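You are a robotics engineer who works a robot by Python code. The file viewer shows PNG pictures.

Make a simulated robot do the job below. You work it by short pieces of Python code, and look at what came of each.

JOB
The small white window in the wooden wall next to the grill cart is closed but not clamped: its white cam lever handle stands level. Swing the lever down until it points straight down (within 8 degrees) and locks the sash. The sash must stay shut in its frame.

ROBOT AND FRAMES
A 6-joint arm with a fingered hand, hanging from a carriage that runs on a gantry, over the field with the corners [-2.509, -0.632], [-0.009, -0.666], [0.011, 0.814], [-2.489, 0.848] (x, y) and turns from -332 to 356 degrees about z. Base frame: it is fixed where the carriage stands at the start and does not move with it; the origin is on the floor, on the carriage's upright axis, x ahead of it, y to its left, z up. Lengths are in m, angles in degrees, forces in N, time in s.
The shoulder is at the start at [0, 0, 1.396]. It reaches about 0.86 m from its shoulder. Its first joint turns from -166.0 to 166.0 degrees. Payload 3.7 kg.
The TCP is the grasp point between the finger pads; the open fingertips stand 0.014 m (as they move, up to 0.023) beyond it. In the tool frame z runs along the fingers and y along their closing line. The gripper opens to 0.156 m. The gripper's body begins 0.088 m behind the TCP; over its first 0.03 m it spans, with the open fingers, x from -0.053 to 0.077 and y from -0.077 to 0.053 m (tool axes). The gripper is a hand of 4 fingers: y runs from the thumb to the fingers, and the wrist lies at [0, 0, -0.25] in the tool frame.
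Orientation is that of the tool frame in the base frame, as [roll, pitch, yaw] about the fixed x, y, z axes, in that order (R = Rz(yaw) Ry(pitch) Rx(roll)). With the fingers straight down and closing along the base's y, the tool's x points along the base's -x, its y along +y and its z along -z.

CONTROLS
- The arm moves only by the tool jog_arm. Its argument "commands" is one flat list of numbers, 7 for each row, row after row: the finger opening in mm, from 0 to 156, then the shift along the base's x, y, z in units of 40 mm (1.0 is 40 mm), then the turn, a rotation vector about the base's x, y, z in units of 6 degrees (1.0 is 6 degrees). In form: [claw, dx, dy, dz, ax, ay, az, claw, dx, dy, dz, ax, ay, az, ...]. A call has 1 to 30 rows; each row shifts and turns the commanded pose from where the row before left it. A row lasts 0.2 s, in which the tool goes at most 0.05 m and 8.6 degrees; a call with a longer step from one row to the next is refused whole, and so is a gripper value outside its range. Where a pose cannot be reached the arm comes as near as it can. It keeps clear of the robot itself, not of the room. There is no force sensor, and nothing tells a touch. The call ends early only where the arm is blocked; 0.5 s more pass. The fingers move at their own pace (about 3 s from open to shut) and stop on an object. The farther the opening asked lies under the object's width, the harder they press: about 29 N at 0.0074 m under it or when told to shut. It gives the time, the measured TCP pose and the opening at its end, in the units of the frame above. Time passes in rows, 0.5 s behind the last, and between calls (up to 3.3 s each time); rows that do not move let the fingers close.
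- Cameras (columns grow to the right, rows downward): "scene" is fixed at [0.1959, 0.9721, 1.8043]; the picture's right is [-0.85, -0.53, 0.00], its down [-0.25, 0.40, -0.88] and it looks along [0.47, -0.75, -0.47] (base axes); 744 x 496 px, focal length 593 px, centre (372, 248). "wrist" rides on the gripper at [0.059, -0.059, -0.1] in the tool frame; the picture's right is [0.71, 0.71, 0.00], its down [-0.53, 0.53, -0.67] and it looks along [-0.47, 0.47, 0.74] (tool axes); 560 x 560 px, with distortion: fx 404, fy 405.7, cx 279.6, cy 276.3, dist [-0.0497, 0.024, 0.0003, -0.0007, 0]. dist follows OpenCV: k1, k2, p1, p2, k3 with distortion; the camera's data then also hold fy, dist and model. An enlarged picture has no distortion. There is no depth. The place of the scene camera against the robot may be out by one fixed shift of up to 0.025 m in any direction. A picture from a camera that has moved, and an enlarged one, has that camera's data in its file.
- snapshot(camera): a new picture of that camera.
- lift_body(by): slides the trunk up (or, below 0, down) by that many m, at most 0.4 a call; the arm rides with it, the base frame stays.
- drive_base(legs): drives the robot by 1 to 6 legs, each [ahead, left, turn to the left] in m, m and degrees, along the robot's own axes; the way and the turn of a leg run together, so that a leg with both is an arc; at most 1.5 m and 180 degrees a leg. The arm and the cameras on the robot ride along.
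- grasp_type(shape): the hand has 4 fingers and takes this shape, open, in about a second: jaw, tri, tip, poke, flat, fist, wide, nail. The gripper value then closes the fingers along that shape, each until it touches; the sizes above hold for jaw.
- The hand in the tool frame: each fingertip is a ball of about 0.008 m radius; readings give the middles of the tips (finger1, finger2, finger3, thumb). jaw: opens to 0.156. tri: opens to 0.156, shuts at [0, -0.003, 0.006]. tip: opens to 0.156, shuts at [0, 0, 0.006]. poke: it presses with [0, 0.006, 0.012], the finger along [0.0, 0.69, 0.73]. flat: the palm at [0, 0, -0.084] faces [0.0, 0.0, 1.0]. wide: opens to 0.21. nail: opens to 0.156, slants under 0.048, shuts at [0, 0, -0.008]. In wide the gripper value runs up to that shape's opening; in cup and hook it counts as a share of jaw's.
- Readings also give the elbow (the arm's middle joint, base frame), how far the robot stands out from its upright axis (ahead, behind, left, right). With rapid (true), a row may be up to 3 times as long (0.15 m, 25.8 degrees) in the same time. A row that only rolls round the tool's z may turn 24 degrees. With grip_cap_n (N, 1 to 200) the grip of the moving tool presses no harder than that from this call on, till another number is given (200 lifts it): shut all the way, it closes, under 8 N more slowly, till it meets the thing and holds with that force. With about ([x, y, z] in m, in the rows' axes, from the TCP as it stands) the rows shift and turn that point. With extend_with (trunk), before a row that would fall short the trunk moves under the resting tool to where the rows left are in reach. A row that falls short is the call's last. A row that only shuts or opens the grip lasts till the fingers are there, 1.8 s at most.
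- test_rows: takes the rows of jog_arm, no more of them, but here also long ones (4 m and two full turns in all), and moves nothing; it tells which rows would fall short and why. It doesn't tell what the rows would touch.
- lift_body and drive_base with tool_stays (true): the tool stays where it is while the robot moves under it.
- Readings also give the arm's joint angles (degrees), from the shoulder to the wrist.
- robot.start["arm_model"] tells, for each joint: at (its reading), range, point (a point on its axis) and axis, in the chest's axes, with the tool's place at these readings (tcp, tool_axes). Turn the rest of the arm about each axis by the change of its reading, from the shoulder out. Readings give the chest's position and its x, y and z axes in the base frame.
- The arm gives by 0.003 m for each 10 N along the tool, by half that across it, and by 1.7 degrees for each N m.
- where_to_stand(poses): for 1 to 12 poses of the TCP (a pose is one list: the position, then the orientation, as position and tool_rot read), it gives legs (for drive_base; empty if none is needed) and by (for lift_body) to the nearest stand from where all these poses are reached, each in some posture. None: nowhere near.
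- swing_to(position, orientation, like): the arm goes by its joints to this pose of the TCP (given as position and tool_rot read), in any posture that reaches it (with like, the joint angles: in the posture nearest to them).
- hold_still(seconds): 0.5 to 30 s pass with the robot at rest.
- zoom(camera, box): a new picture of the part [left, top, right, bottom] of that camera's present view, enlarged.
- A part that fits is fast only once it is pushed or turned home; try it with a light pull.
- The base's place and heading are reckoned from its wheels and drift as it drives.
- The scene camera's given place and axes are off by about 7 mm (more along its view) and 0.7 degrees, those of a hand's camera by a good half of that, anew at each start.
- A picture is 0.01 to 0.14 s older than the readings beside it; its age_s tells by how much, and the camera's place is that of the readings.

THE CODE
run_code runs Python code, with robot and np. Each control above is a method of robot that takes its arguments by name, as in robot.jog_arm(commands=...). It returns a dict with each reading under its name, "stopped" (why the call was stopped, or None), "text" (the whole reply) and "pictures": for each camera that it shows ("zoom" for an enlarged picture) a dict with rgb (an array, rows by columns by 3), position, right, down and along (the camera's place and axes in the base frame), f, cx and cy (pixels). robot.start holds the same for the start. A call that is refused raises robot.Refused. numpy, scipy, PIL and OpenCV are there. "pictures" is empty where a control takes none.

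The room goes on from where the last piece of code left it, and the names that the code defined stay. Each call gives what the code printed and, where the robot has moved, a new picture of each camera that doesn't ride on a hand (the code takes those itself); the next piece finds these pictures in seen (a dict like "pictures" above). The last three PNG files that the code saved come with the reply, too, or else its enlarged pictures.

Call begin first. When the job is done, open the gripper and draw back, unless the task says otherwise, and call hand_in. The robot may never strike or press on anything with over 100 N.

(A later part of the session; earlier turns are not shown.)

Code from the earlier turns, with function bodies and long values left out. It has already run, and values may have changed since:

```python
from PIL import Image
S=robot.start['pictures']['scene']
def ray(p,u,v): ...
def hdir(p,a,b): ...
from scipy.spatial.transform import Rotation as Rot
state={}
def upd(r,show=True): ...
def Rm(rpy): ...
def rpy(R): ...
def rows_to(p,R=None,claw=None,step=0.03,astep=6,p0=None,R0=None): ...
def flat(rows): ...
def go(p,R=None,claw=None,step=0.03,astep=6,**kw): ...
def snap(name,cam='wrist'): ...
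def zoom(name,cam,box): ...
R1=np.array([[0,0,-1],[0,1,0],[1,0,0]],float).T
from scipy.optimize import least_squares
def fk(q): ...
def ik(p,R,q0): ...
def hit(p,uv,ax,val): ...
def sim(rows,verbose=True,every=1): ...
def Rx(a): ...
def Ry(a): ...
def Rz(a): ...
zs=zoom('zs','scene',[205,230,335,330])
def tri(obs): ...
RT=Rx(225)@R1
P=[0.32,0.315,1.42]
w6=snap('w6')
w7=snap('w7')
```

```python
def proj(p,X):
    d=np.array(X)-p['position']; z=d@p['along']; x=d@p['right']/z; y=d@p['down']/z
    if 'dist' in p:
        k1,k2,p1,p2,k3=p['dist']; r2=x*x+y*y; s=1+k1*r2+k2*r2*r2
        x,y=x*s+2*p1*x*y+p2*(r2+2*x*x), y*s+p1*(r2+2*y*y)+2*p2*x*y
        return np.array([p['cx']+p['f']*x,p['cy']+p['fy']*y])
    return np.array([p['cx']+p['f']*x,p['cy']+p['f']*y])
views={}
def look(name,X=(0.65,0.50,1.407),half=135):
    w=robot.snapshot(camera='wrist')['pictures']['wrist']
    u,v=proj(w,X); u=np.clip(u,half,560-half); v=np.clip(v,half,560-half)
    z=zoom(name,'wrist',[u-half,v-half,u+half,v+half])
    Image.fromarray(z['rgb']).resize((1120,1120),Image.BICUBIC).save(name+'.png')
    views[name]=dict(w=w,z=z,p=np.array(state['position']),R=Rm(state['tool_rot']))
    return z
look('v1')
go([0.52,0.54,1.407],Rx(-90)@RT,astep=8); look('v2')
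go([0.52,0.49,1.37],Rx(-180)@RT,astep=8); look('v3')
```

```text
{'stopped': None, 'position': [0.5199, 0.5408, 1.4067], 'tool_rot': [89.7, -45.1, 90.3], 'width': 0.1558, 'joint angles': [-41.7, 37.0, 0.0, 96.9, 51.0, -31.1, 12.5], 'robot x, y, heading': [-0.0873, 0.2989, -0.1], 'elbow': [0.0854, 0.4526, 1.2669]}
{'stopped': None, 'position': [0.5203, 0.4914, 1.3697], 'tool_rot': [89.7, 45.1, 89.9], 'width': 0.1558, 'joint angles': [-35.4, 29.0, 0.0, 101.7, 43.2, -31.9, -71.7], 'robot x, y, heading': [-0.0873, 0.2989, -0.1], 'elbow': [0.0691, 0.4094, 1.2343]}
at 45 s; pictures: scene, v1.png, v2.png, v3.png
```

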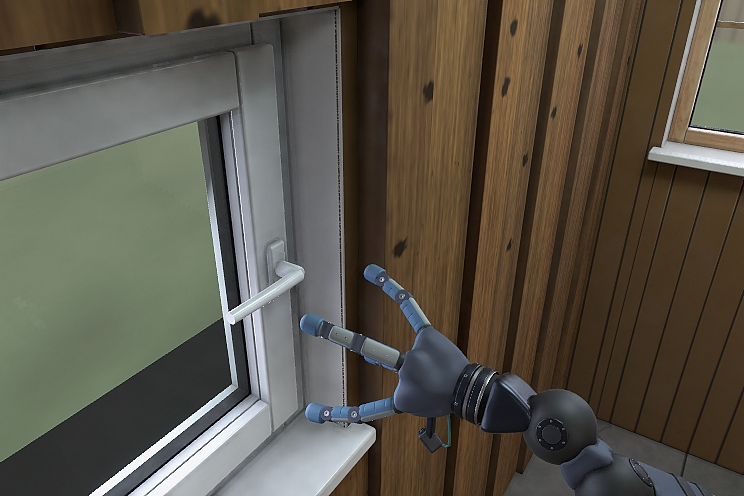

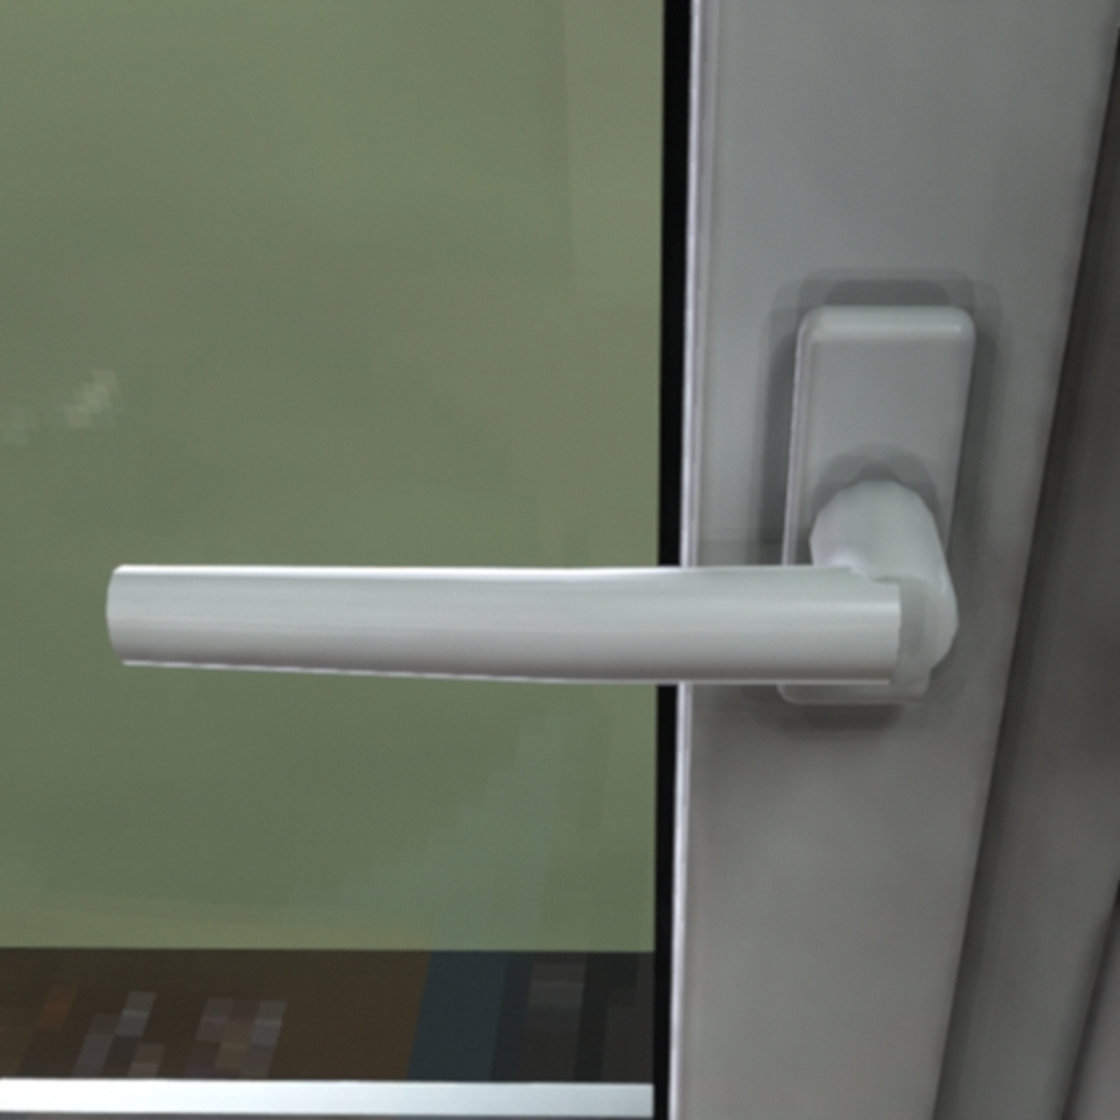

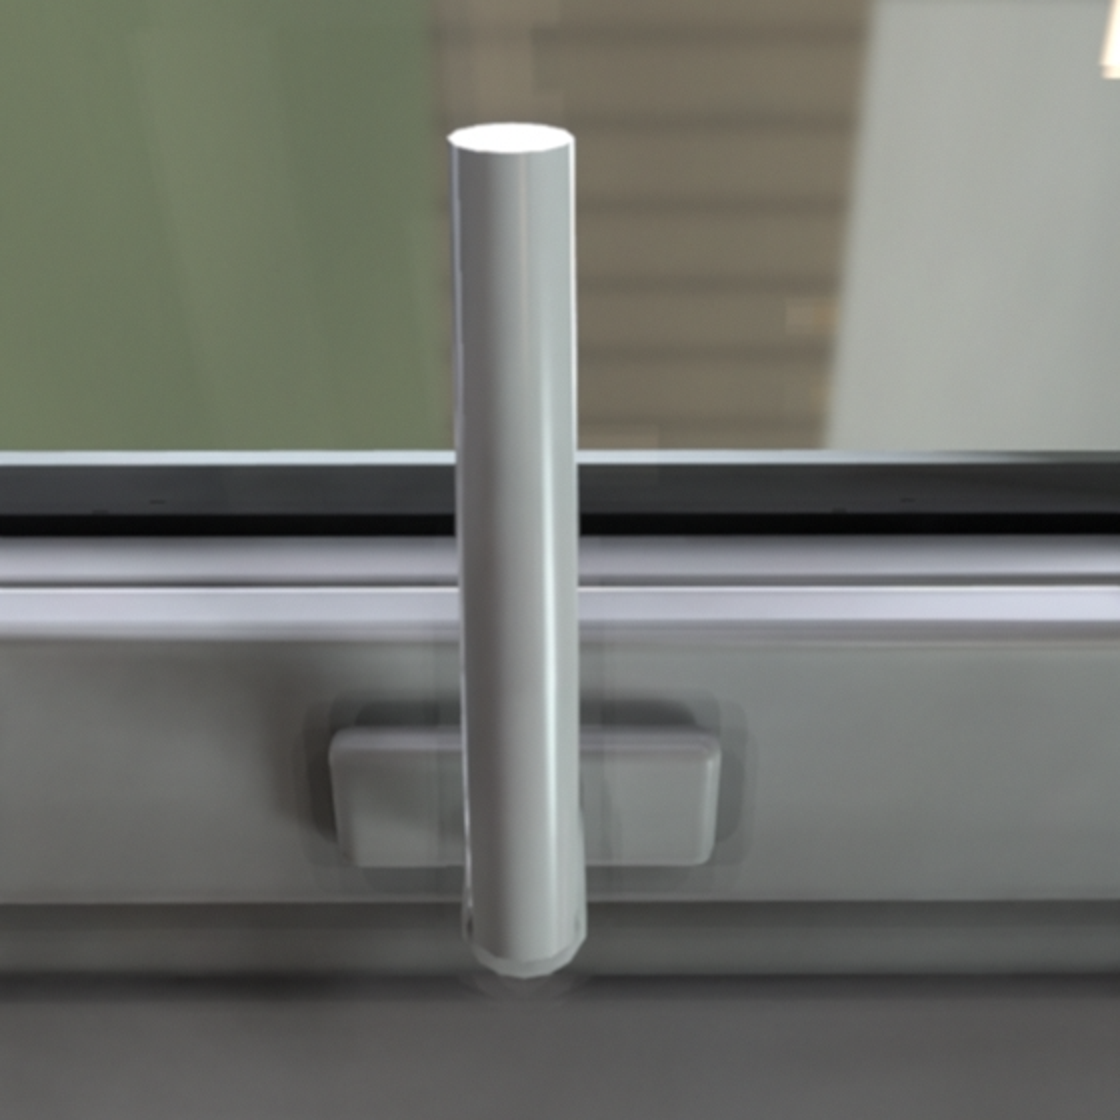

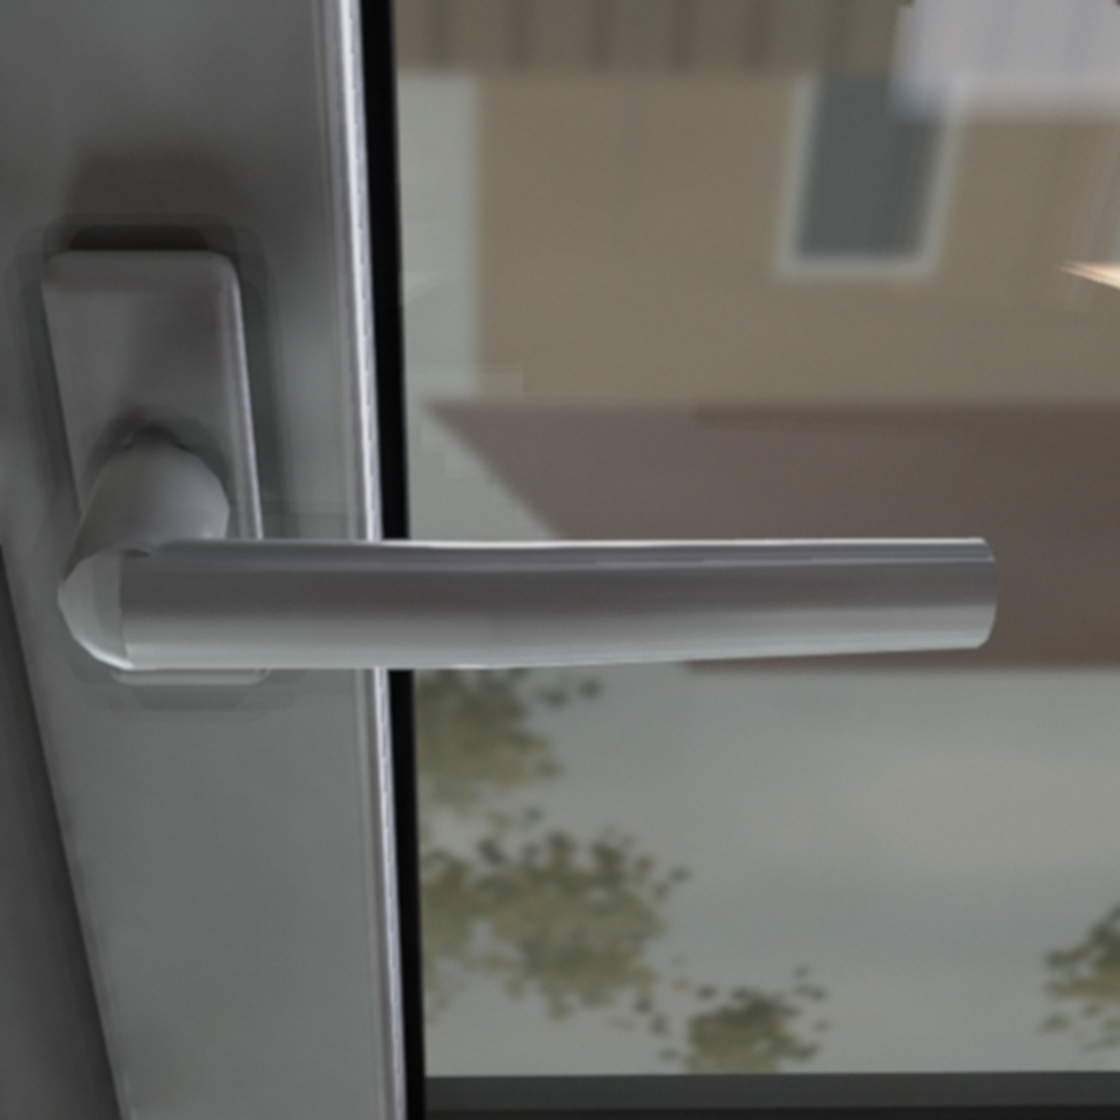

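```python
def ob(n,u,v): return (views[n]['z'],((u+.5)/2-.5,(v+.5)/2-.5))
pts={'tip':[ob('v1',123,613),ob('v2',511,138),ob('v3',980,592)],
'knee':[ob('v1',886,626),ob('v2',525,928),ob('v3',135,604)],
'rose top-left':[ob('v1',815,335),ob('v2',716,754),ob('v3',262,676)],
'rose top-right':[ob('v1',968,333),ob('v2',706,861),ob('v3',115,678)],
'rose bot-left':[ob('v1',790,696),ob('v2',335,755),ob('v3',226,282)],
'rose bot-right':[ob('v1',920,696),ob('v2',348,862),ob('v3',48,282)],
}
res={}
for k,o in pts.items():
    x,e=tri(o); res[k]=x; print(k,x.round(4),e, 'pair13',tri([o[0],o[2]])[0].round(4))
print('rose centre',np.mean([res[k] for k in res if 'rose' in k],axis=0).round(4))
# horizontal direction of the glass bottom edge and of the top edge
z1=views['v1']['z']; z3=views['v3']['z']
print(hdir(z1,(0,1079/2),(652/2,1083/2)), hdir(z3,(426/2,1076/2),(1119/2,1072/2)))
print(hdir(w7,(60,374),(345,375)),hdir(w7,(160,488),(385,490)), hdir(w6,(35,284),(345,286)))
# diameter
for n,u,a,b in [('v1',123,565,662),('v1',400,567,677),('v1',600,568,684)]:
    z=views[n]['z']; print((b-a)/2/z['f']*((res['tip']-z['position'])@z['along']))
z=views['v2']['z']; print((574-448)/2/z['f']*((res['tip']-z['position'])@z['along']))
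```

```text
tip [0.6378 0.5654 1.4039] [0.005, 0.0029, 0.0038] pair13 [0.639  0.5661 1.4057]
knee [0.6327 0.4429 1.4028] [0.0054, 0.002, 0.0043] pair13 [0.6338 0.4431 1.404 ]
rose top-left [0.6679 0.4541 1.4366] [0.0047, 0.0014, 0.004] pair13 [0.6686 0.4543 1.4375]
rose top-right [0.6679 0.4292 1.4365] [0.0051, 0.0016, 0.0046] pair13 [0.6683 0.4293 1.4375]
rose bot-left [0.6674 0.4547 1.3693] [0.0048, 0.003, 0.0038] pair13 [0.6688 0.4548 1.3709]
rose bot-right [0.6674 0.4297 1.3692] [0.0052, 0.0027, 0.0047] pair13 [0.6682 0.4296 1.3707]
rose centre [0.6677 0.4419 1.4029]
(array([ 0.012128  ,  0.99992645, -0.        ]), np.float64(89.30509977249288)) (array([ 0.00918598,  0.99995781, -0.        ]), np.float64(89.47367474748644))
(array([ 4.74325442e-04,  9.99999888e-01, -0.00000000e+00]), np.float64(89.97282315301392)) (array([ 0.00599647,  0.99998202, -0.        ]), np.float64(89.65642538760083)) (array([ 0.01182962,  0.99993003, -0.        ]), np.float64(89.32219695335715))
0.015672429789405178
0.017772858524067726
0.018742287170835058
0.01544554277918104
at 45 s; pictures: none, as the robot has not moved
```

```python
def corr(p,m):
    q=dict(p); B=np.array([p['right'],p['down'],p['along']]).T
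    q['position']=p['position']+B@m[:3]
    B2=B@Rot.from_rotvec(m[3:6]).as_matrix()
    q['right'],q['down'],q['along']=B2.T
    return q
keys=list(pts)
V=views['v1']
for t in state['fingertips']: print(t,proj(V['w'],V['p']+V['R']@np.array(t)).round(1))
im=Image.fromarray(w7['rgb']); a=im.crop((80,320,180,420)).resize((600,600),Image.BICUBIC); b=im.crop((370,320,470,420)).resize((600,600),Image.BICUBIC)
c=Image.new('RGB',(1200,600)); c.paste(a,(0,0)); c.paste(b,(600,0)); c.save('tips.png')
def resid(x):
    m=x[:6]; r=[]
    for i,k in enumerate(keys):
        X=x[6+3*i:9+3*i]
        for p,uv in pts[k]: r+=list((proj(corr(p,m),X)-uv)/2.5)
    r+=list(m[:3]/0.003)+list(m[3:]/np.radians(0.4))
    return np.array(r)
s=least_squares(resid,np.r_[np.zeros(6),np.concatenate([res[k] for k in keys])],x_scale=0.01)
M=s.x[:6]; print(M[:3].round(4),np.degrees(M[3:]).round(2),np.abs(s.fun).max())
for i,k in enumerate(keys): print(k,s.x[6+3*i:9+3*i].round(4))
for t in state['fingertips']: print(t,proj(corr(V['w'],M),V['p']+V['R']@np.array(t)).round(1))
```

```text
[0.0867, -0.0005, 0.0058] [535.2  45.3]
[-0.0001, 0.086, 0.0053] [417.7 362.4]
[-0.0857, -0.0004, 0.0058] [137.8 361.2]
[-0.0002, -0.0864, 0.0063] [17.9 48.2]
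[0.0027 0.0034 0.003 ] [-0.2   0.23  0.17] 1.525537991235069
tip [0.628  0.5622 1.4051]
knee [0.6237 0.4446 1.4045]
rose top-left [0.6568 0.4556 1.4368]
rose top-right [0.6569 0.4317 1.4368]
rose bot-left [0.6567 0.4561 1.3723]
rose bot-right [0.6569 0.4319 1.3722]
[0.0867, -0.0005, 0.0058] [529.  21.]
[-0.0001, 0.086, 0.0053] [412.1 354. ]
[-0.0857, -0.0004, 0.0058] [127.5 353.8]
[-0.0002, -0.0864, 0.0063] [-6.  24.5]
at 45 s; pictures: tips.png
```

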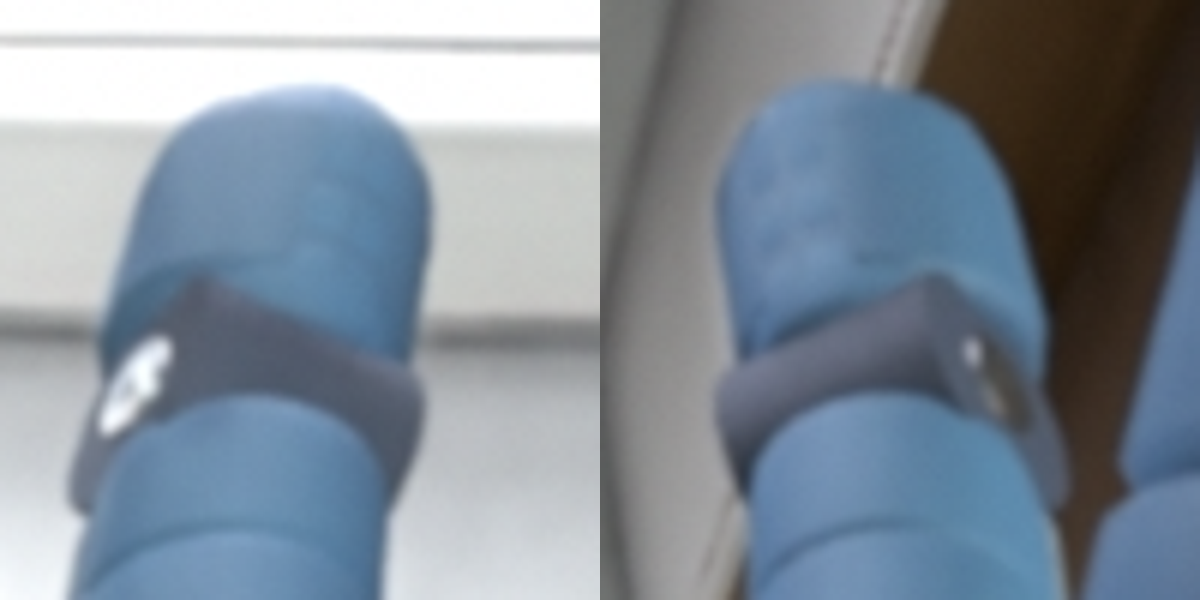

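```python
go([0.52,0.53,1.405],Rx(-90)@RT,claw=75,astep=8)
sc=[]
def scene_now(name,half=(75,50)):
    u,v=proj(S,state['position']); u=(u+270)/2 if abs(u-270)<80 else u
    z=zoom(name,'scene',[u-half[0],v-half[1],u+half[0],v+half[1]])
    sc.append(dict(z=z,p=np.array(state['position']),R=Rm(state['tool_rot']),tips=np.array(state['fingertips']))); return z
go([0.565,0.53,1.405],Rx(-90)@RT)
look('v4',X=(0.64,0.50,1.405),half=160)
go([0.565,0.53,1.405],RT,astep=8)
look('v5',X=(0.64,0.50,1.405),half=170)
print(state['fingertips'])
scene_now('sc1',half=(105,70))
```

```text
{'stopped': None, 'position': [0.521, 0.5293, 1.4056], 'tool_rot': [90.5, -45.1, 89.8], 'width': 0.0742, 'joint angles': [-40.5, 36.4, 0.0, 98.8, 50.8, -32.9, 11.8], 'robot x, y, heading': [-0.0873, 0.2989, -0.1], 'elbow': [0.0846, 0.4467, 1.2608]}
{'stopped': None, 'position': [0.5654, 0.5284, 1.4067], 'tool_rot': [89.6, -44.8, 90.2], 'width': 0.0742, 'joint angles': [-36.0, 40.3, 0.0, 87.9, 42.8, -29.7, 20.1], 'robot x, y, heading': [-0.0873, 0.2989, -0.1], 'elbow': [0.1108, 0.4432, 1.2804]}
{'stopped': None, 'position': [0.5633, 0.5289, 1.4048], 'tool_rot': [-89.8, -44.7, -90.1], 'width': 0.0742, 'joint angles': [-36.2, 40.2, 0.0, 87.8, 42.9, -29.7, 110.5], 'robot x, y, heading': [-0.0873, 0.2989, -0.1], 'elbow': [0.1109, 0.4431, 1.2795]}
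[[0.0452, 0.0001, 0.0067], [0.0001, 0.0456, 0.0062], [-0.0452, 0.0006, 0.0068], [-0.0004, -0.0455, 0.0058]]
at 51 s; pictures: scene, v4.png, v5.png, sc1.png
```

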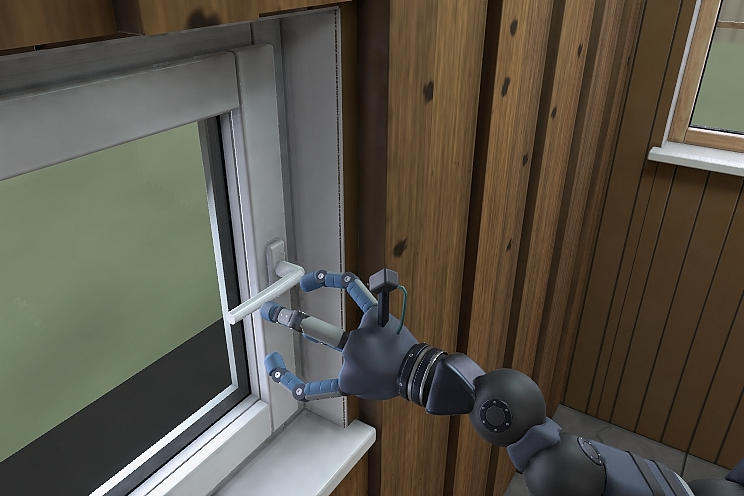

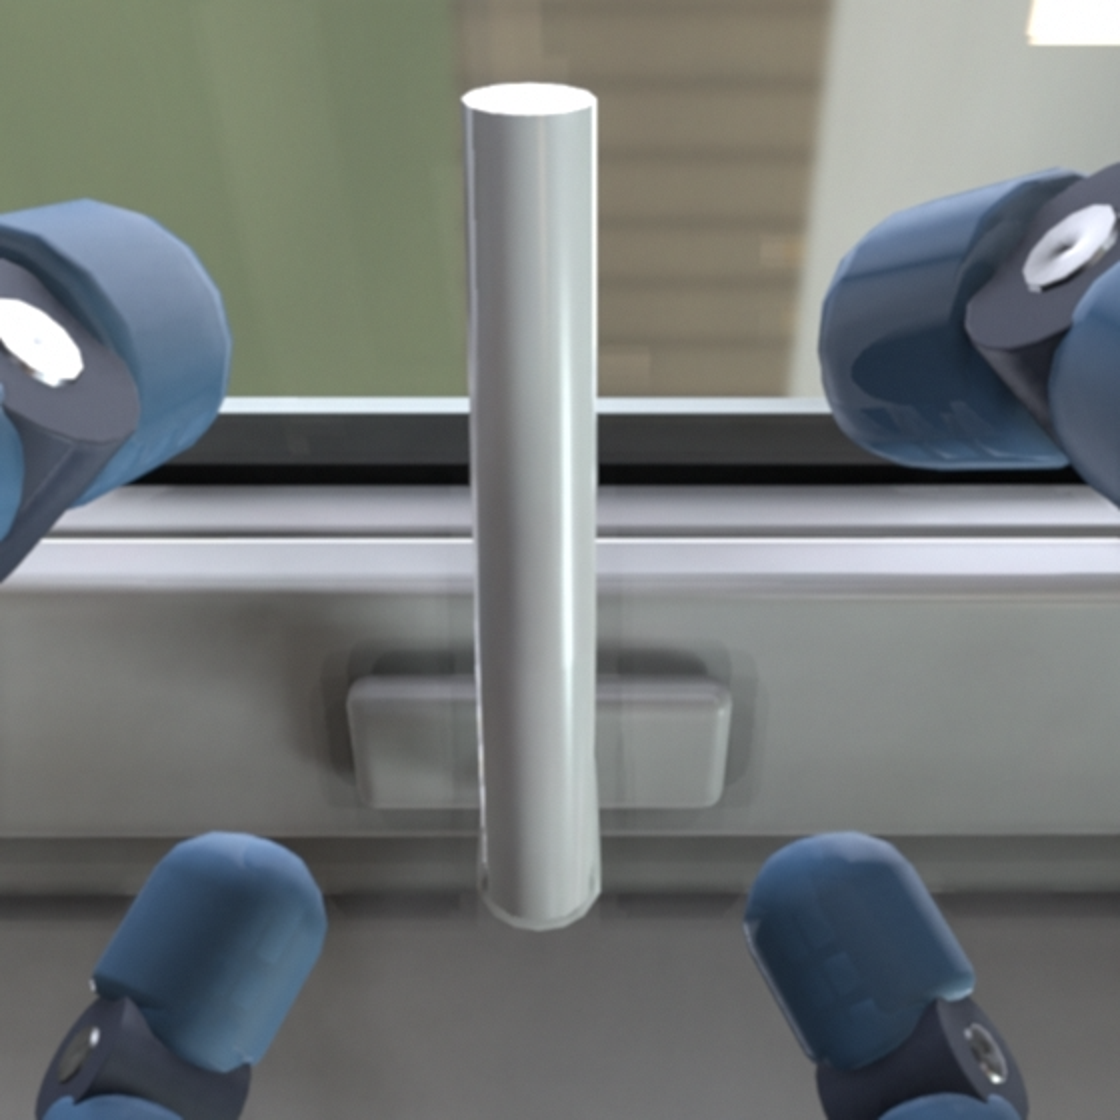

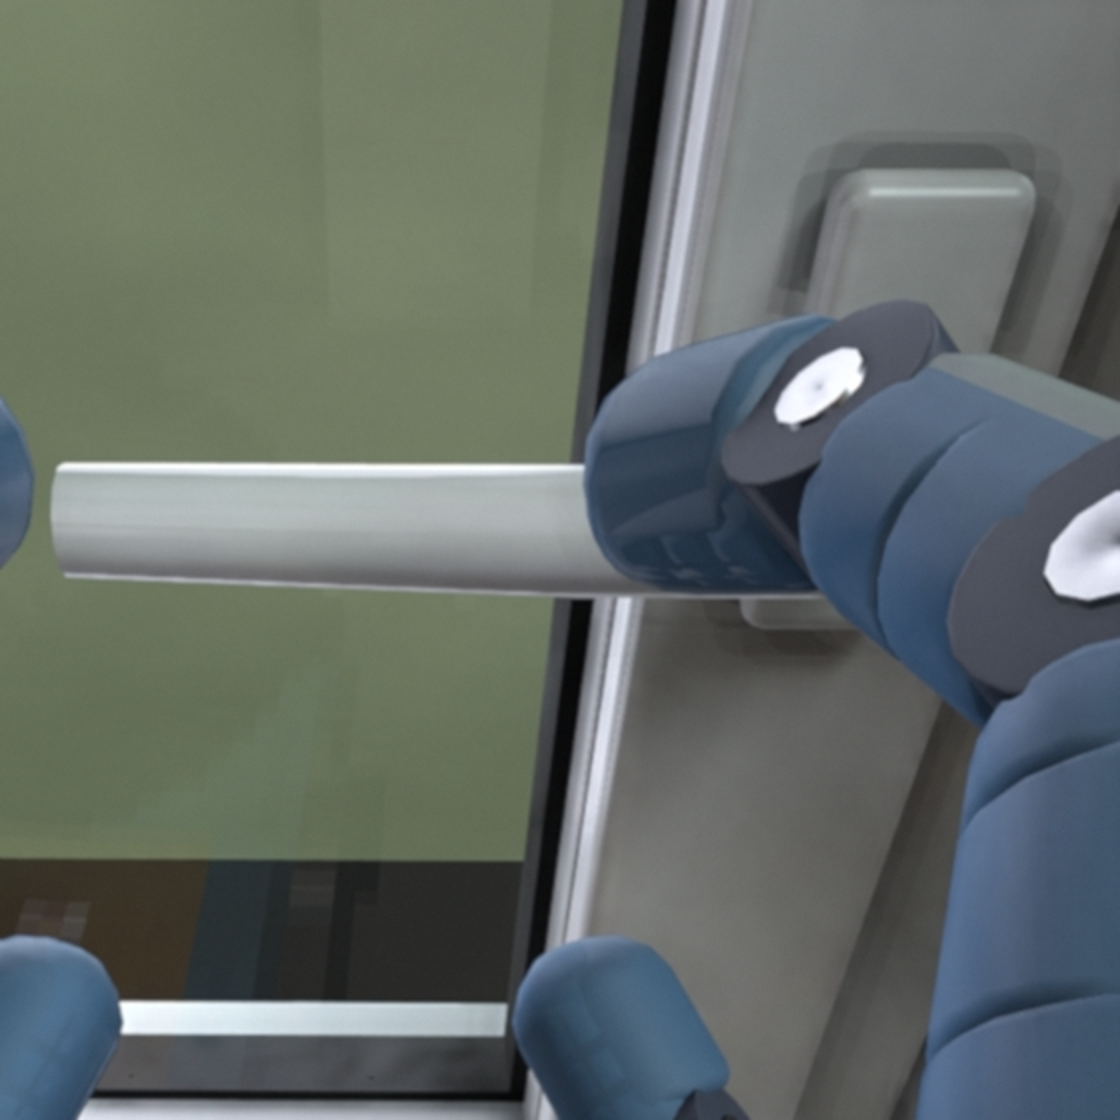

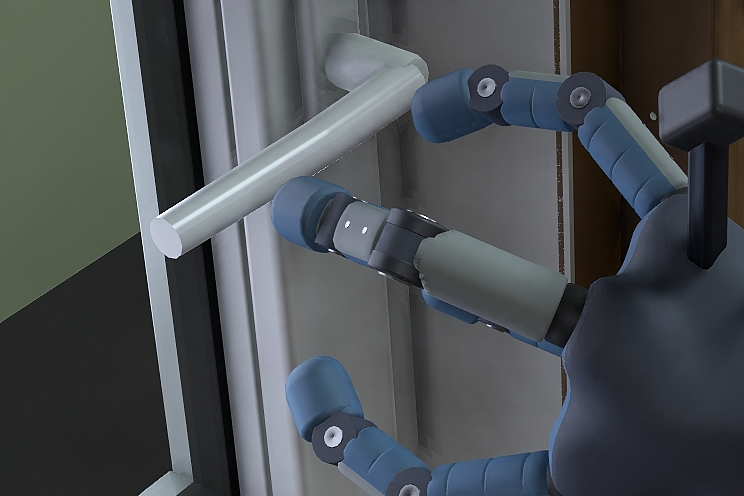

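```python
pts['tip']+= [ob('v4',529,99),ob('v5',66,520)]
pts['knee']+=[ob('v4',540,876)]
pts['rose top-left']+=[ob('v4',727,702),ob('v5',852,196)]
pts['rose top-right']+=[ob('v4',716,803),ob('v5',1030,196)]
pts['rose bot-left']+=[ob('v4',353,703),ob('v5',752,622)]
pts['rose bot-right']+=[ob('v4',364,804)]
s=least_squares(resid,s.x,x_scale=0.01)
M=s.x[:6]; print(M[:3].round(4),np.degrees(M[3:]).round(2),np.abs(s.fun).max())
fit={k:s.x[6+3*i:9+3*i] for i,k in enumerate(keys)}
for k in keys: print(k,fit[k].round(4))
c=sc[0]
for t in c['tips']: X=c['p']+c['R']@t; print(X.round(4),proj(c['z'],X).round(0))
for k in ('tip','knee'): print(k,proj(c['z'],fit[k]).round(0))
print('per mm x',proj(c['z'],fit['tip']+[.001,0,0])-proj(c['z'],fit['tip']))
```

```text
[ 0.002  -0.0015 -0.0015] [-0.51  0.42  0.15] 1.6464105238012963
tip [0.6362 0.5653 1.4049]
knee [0.6324 0.4425 1.4046]
rose top-left [0.6659 0.4544 1.4384]
rose top-right [0.6658 0.4294 1.4383]
rose bot-left [0.666  0.4545 1.3707]
rose bot-right [0.6663 0.4292 1.3707]
[0.5699 0.4967 1.4365] [477. 116.]
[0.5696 0.4968 1.3725] [485. 274.]
[0.5702 0.5606 1.3726] [367. 370.]
[0.569  0.5612 1.4369] [355. 208.]
tip [196. 234.]
knee [433.  79.]
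per mm x [-2.22998268 -0.91481932]
at 51 s; pictures: none, as the robot has not moved
```

```python
go([0.60,0.527,1.405],RT,claw=60,step=0.015)
go([0.622,0.527,1.405],RT,claw=60,step=0.008)
look('v6',X=(0.63,0.52,1.405),half=170)
print(state['fingertips'])
z=zoom('sc2','scene',[195,240,345,360]); sc.append(dict(z=z,p=np.array(state['position']),R=Rm(state['tool_rot']),tips=np.array(state['fingertips'])))
c=sc[-1]; V=views['v6']
for t in c['tips']: X=c['p']+c['R']@t; print(X.round(4),proj(c['z'],X).round(0),(proj(corr(V['z'],M),X)*2).round(0))
for k in ('tip','knee'): print(k,proj(c['z'],fit[k]).round(0),(proj(corr(V['z'],M),fit[k])*2).round(0))
```

```text
{'stopped': None, 'position': [0.5998, 0.5288, 1.4041], 'tool_rot': [-90.4, -45.2, -89.8], 'width': 0.058, 'joint angles': [-33.0, 44.9, 0.0, 77.8, 37.9, -27.1, 115.5], 'robot x, y, heading': [-0.0873, 0.2989, -0.1], 'elbow': [0.1296, 0.4398, 1.301]}
{'stopped': None, 'position': [0.6215, 0.5274, 1.4049], 'tool_rot': [-89.9, -44.9, -89.8], 'width': 0.0589, 'joint angles': [-30.9, 47.5, 0.0, 71.6, 34.1, -24.6, 119.2], 'robot x, y, heading': [-0.0873, 0.2989, -0.1], 'elbow': [0.1467, 0.4369, 1.3142]}
[[0.0372, -0.0001, 0.0054], [0.0001, 0.0386, 0.0057], [-0.0379, -0.0003, 0.006], [0.0002, -0.0385, 0.0064]]
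[0.627  0.5011 1.4312] [409. 152.] [745. 357.]
[0.6274 0.5001 1.3776] [423. 300.] [694. 764.]
[0.6274 0.5545 1.3784] [302. 387.] [229. 760.]
[0.6277 0.5545 1.4323] [283. 230.] [148. 342.]
tip [244. 320.] [108. 532.]
knee [520. 140.] [1257.  556.]
at 54 s; pictures: scene, v6.png, sc2.png
```

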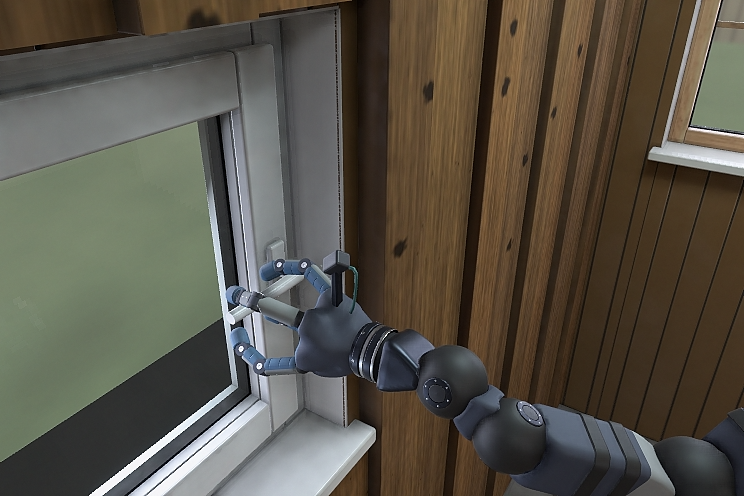

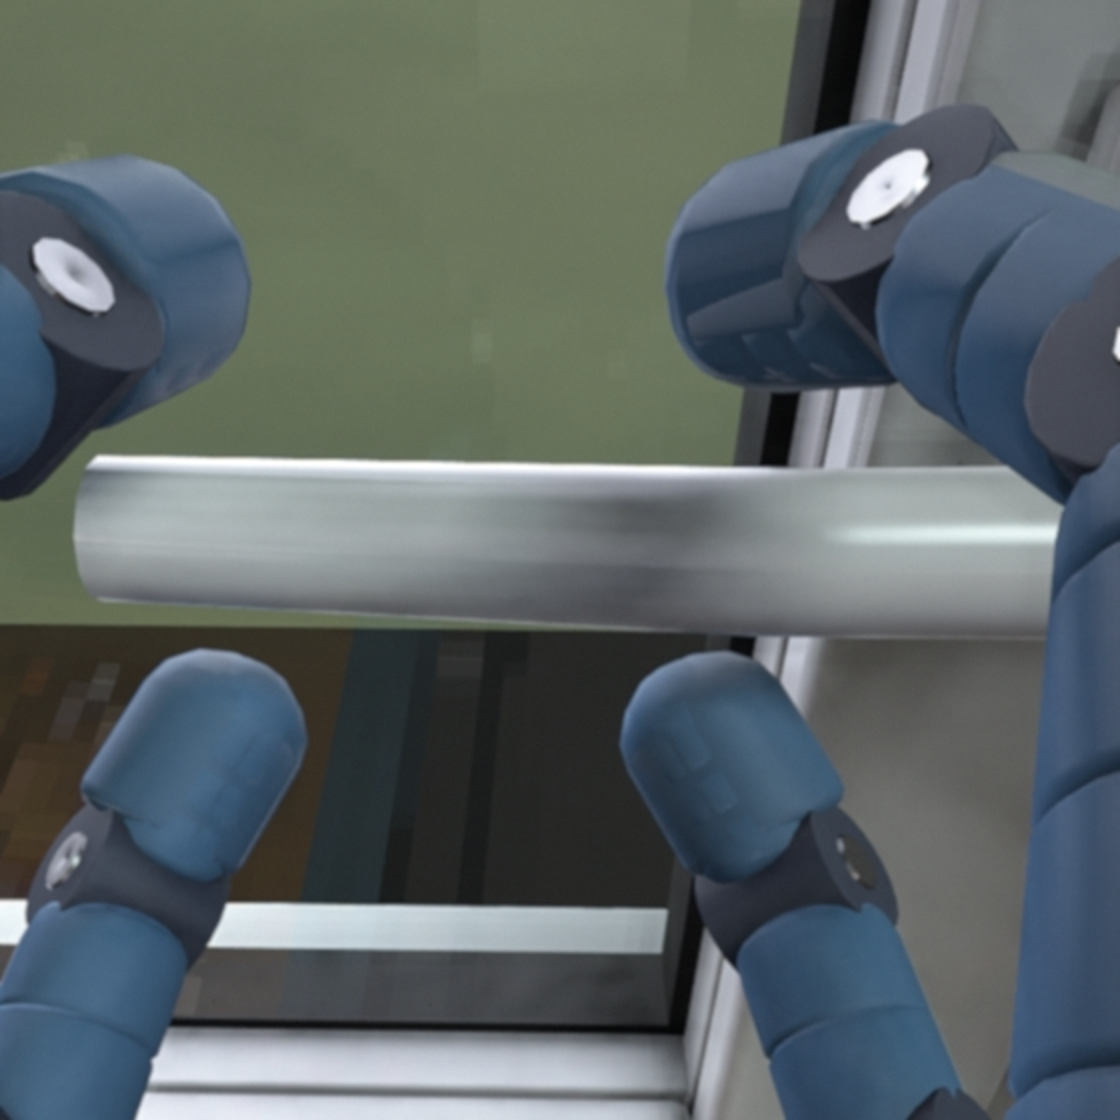

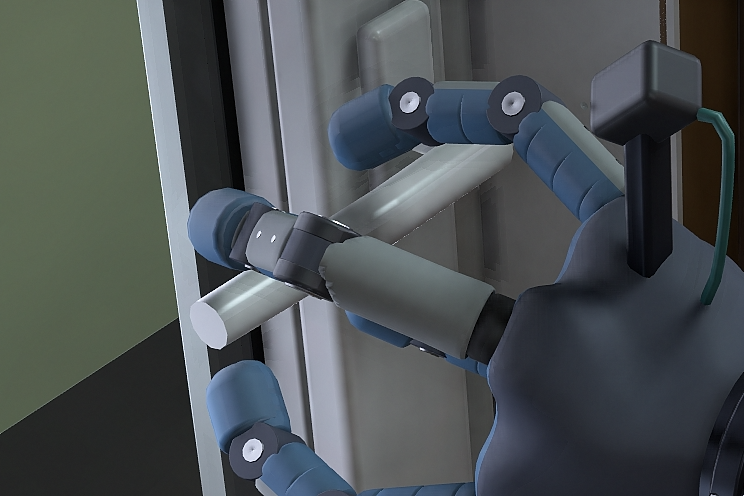

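```python
pts['tip']+=[ob('v6',96,528)]
T6=sc[1]['tips']; T5=sc[0]['tips']
fobs=[('v6',T6[0],(790,275)),('v6',T6[1],(710,738)),('v6',T6[2],(215,738)),('v6',T6[3],(125,285)),
      ('v4',T5[0],(945,345)),('v4',T5[1],(832,912)),('v4',T5[2],(243,912)),('v4',T5[3],(95,345))]
sobs=[(0,0,(436,113)),(0,3,(300,210)),(0,2,(315,380)),(1,0,(362,137)),(1,3,(222,222)),(1,2,(241,393))]
def vis(t,dr,dz):
    t=np.array(t,float); u=np.r_[t[:2]/np.linalg.norm(t[:2]),0]; return t+dr*u+[0,0,dz]
def resid2(x,sg):
    n=6+3*len(keys); r=list(resid(x[:n])); m=x[:6]; dr,dz=x[n:n+2]; ms=x[n+2:n+8]
    for nme,t,uv in fobs:
        V=views[nme]; r+=list((proj(corr(V['z'],m),V['p']+V['R']@vis(t,dr,dz))-ob(nme,*uv)[1])/5)
    for i,j,uv in sobs:
        c=sc[i]; r+=list((proj(corr(c['z'],ms),c['p']+c['R']@vis(c['tips'][j],dr,dz))-uv)/4)
    for k,uv in [('tip',(175,439)),('knee',(520,222))]:
        i=keys.index(k); r+=list((proj(corr(zs,ms),x[6+3*i:9+3*i])-uv)/4)
    r+=[dr/sg,dz/sg]+list(ms[:3]/0.015)+list(ms[3:]/np.radians(.7))
    return np.array(r)
for sg in (0.001,0.01):
    s2=least_squares(resid2,np.r_[s.x,np.zeros(8)],x_scale=0.01,args=(sg,))
    n=6+3*len(keys); print('mount',s2.x[:3].round(4),np.degrees(s2.x[3:6]).round(2),'vis',s2.x[n:n+2].round(4),'cost',round(s2.cost,1))
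    F={k:s2.x[6+3*i:9+3*i] for i,k in enumerate(keys)}
    print(F['tip'].round(4),F['knee'].round(4),np.mean([F[k] for k in F if 'rose' in k],axis=0).round(4))
M2=s2.x[:6]; MS=s2.x[n+2:n+8]
```

```text
mount [ 0.0029  0.0018 -0.0027] [-0.45  0.25  0.06] vis [0.0031 0.0004] cost 44.4
[0.6305 0.5647 1.4051] [0.6266 0.4431 1.4047] [0.6602 0.4426 1.4044]
mount [ 0.0029 -0.0012 -0.0013] [-0.56  0.25  0.06] vis [0.004  0.0048] cost 37.4
[0.635  0.5652 1.4051] [0.6308 0.4427 1.4047] [0.6646 0.4422 1.4045]
at 54 s; pictures: none, as the robot has not moved
```

```python
base_z=zoom('sash0','scene',[215,20,335,100]); base_b=zoom('sash0b','scene',[240,370,360,450])
go([0.625,0.527,1.4048],Rz(-0.5)@RT,claw=45,step=0.008)
print(state['fingertips'])
r=upd(robot.jog_arm(commands=flat([[15,0,0,0,0,0,0]]*5),grip_cap_n=14)); state['claw']=15
print(r['text'])
look('v7',X=(0.63,0.52,1.405),half=170)
z=zoom('sc3','scene',[195,240,345,360])
```

```text
{'stopped': None, 'position': [0.6262, 0.5273, 1.4039], 'tool_rot': [-89.8, -44.9, -90.8], 'width': 0.0453, 'joint angles': [-31.2, 48.6, 0.0, 69.2, 35.2, -23.2, 119.5], 'robot x, y, heading': [-0.0873, 0.2989, -0.1], 'elbow': [0.149, 0.4395, 1.317]}
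[[0.0278, 0.0002, 0.0052], [0.0, 0.0282, 0.0045], [-0.0283, -0.0002, 0.0055], [-0.0008, -0.0284, 0.0048]]
{'stopped': None, 'position': [0.6263, 0.5268, 1.4037], 'tool_rot': [-89.8, -44.9, -90.8], 'width': 0.0159, 'joint angles': [-31.2, 48.5, 0.0, 69.3, 35.1, -23.2, 119.5], 'robot x, y, heading': [-0.0873, 0.2989, -0.1], 'elbow': [0.149, 0.4395, 1.317]}
time_s: 56.3
position: [0.6263, 0.5268, 1.4037]
tool_rot: [-89.8, -44.9, -90.8]
width: 0.0159
shape: jaw
fingertips: [[0.0113, 0.0002, 0.0037], [0.0003, 0.0129, 0.0038], [-0.0116, -0.0004, 0.0043], [0.0005, -0.0126, 0.0049]]
joint angles: [-31.2, 48.5, 0.0, 69.3, 35.1, -23.2, 119.5]
elbow: [0.149, 0.4395, 1.317]
joints allow a turn about the tool's z of: [50.0, -290.0]
trunk travel left (down, up): [-0.662, 0.017]
robot x, y, heading: [-0.0873, 0.2989, -0.1]
stands out: [0.731, 0.094, 0.288, 0.094]
chest position: [-0.088, 0.2963, 1.5156]
chest axes: [[1.0, 0.0022, 0.0], [-0.0022, 1.0, 0.0], [0.0, 0.0, 1.0]]
at 56 s; pictures: scene, sash0b.png, v7.png, sc3.png
```

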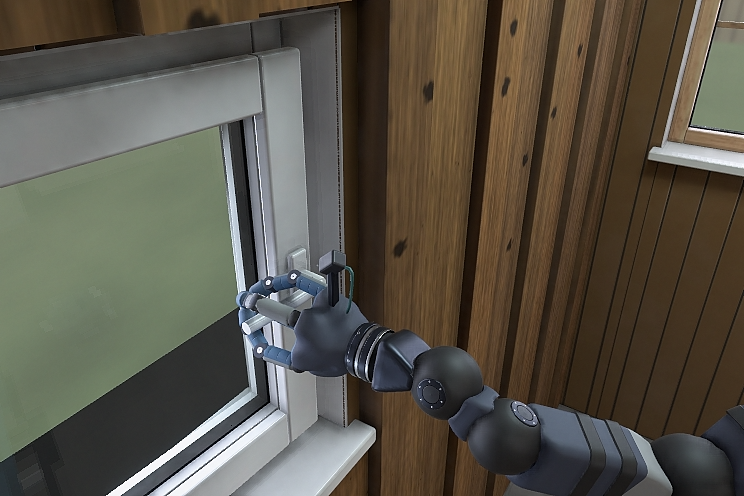

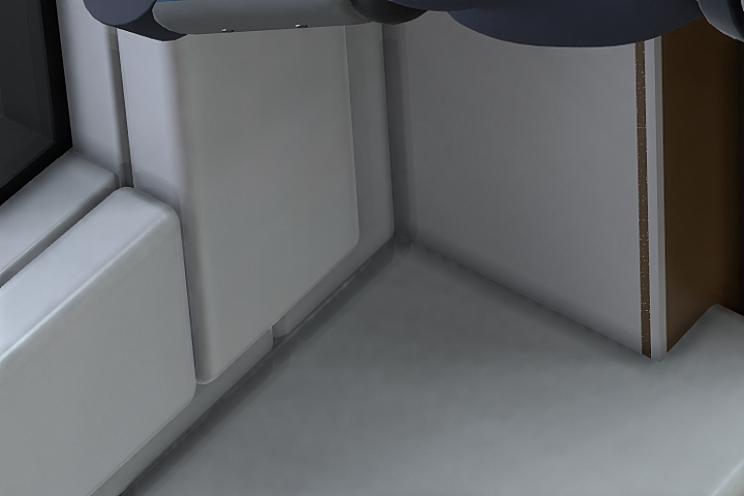

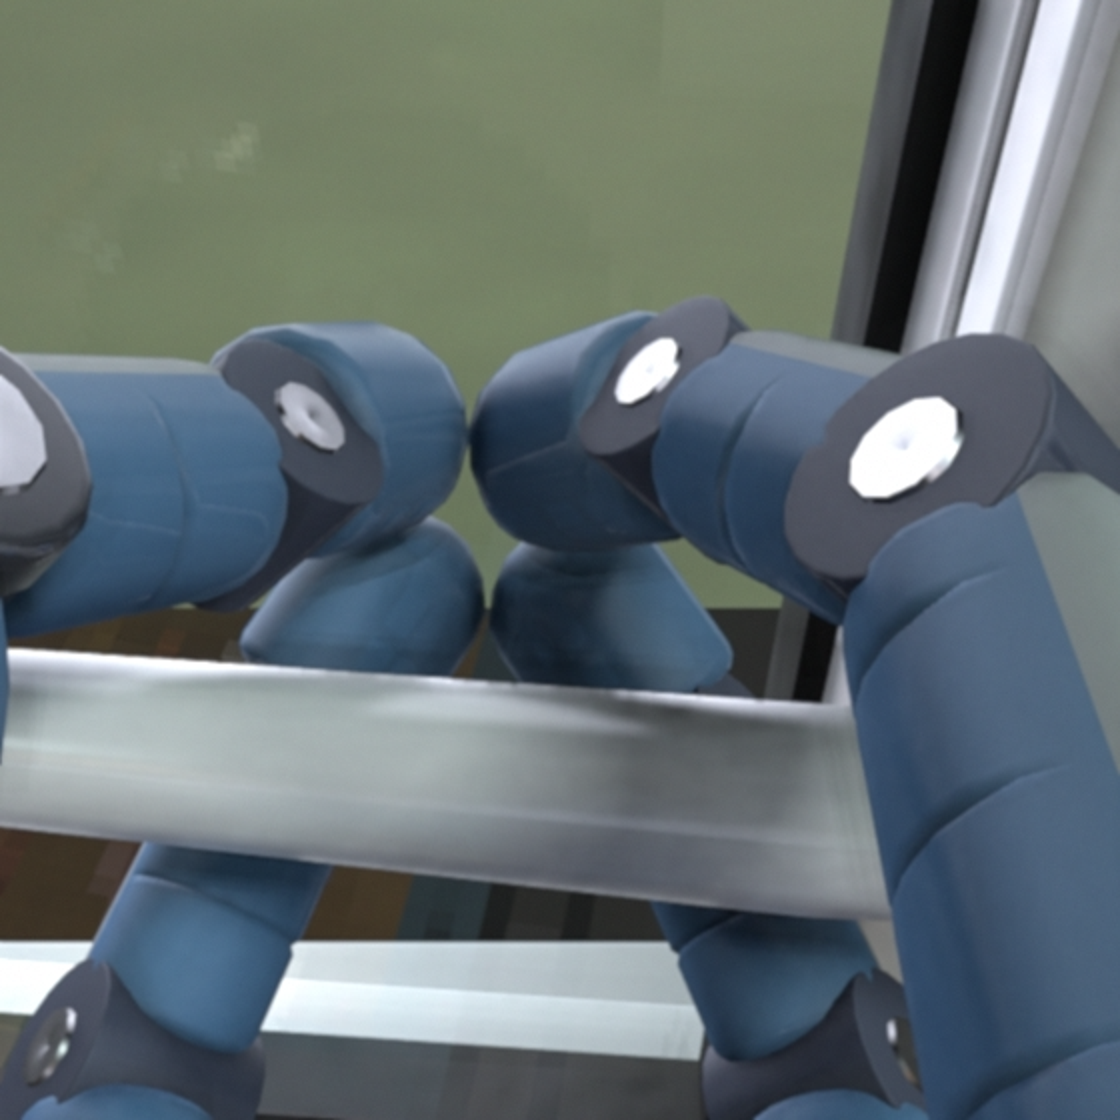

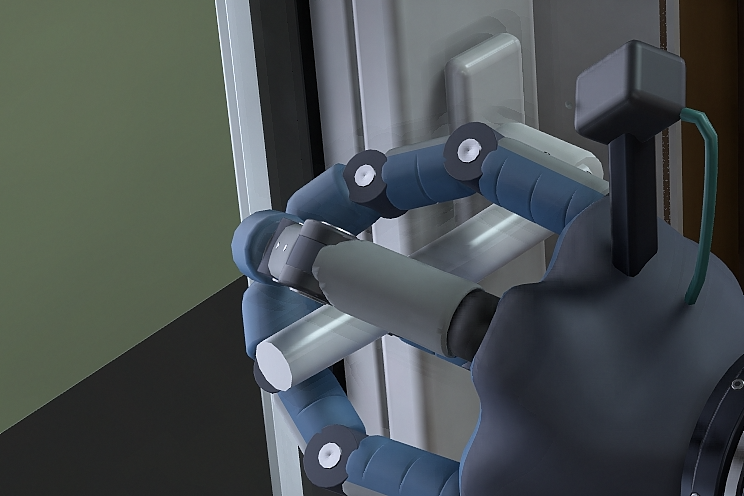

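```python
r=upd(robot.jog_arm(commands=flat([[66,0,0,0,0,0,0]]*2))); state['claw']=66
go([0.545,0.527,1.4048],RT,step=0.015)
look('v8',X=(0.61,0.50,1.405),half=200)
z8=zoom('sc4','scene',[215,230,365,350])
z8t=zoom('sash1','scene',[215,20,335,100])
```

```text
{'stopped': None, 'position': [0.6263, 0.5269, 1.4038], 'tool_rot': [-89.8, -44.9, -90.8], 'width': 0.0655, 'joint angles': [-31.2, 48.5, 0.0, 69.3, 35.1, -23.2, 119.5], 'robot x, y, heading': [-0.0873, 0.2989, -0.1], 'elbow': [0.149, 0.4395, 1.317]}
{'stopped': None, 'position': [0.545, 0.5266, 1.4052], 'tool_rot': [-89.9, -44.9, -90.1], 'width': 0.0656, 'joint angles': [-37.6, 38.3, 0.0, 93.3, 45.9, -31.6, 106.6], 'robot x, y, heading': [-0.0873, 0.2989, -0.1], 'elbow': [0.0995, 0.4381, 1.2694]}
at 59 s; pictures: scene, v8.png, sc4.png, sash1.png
```

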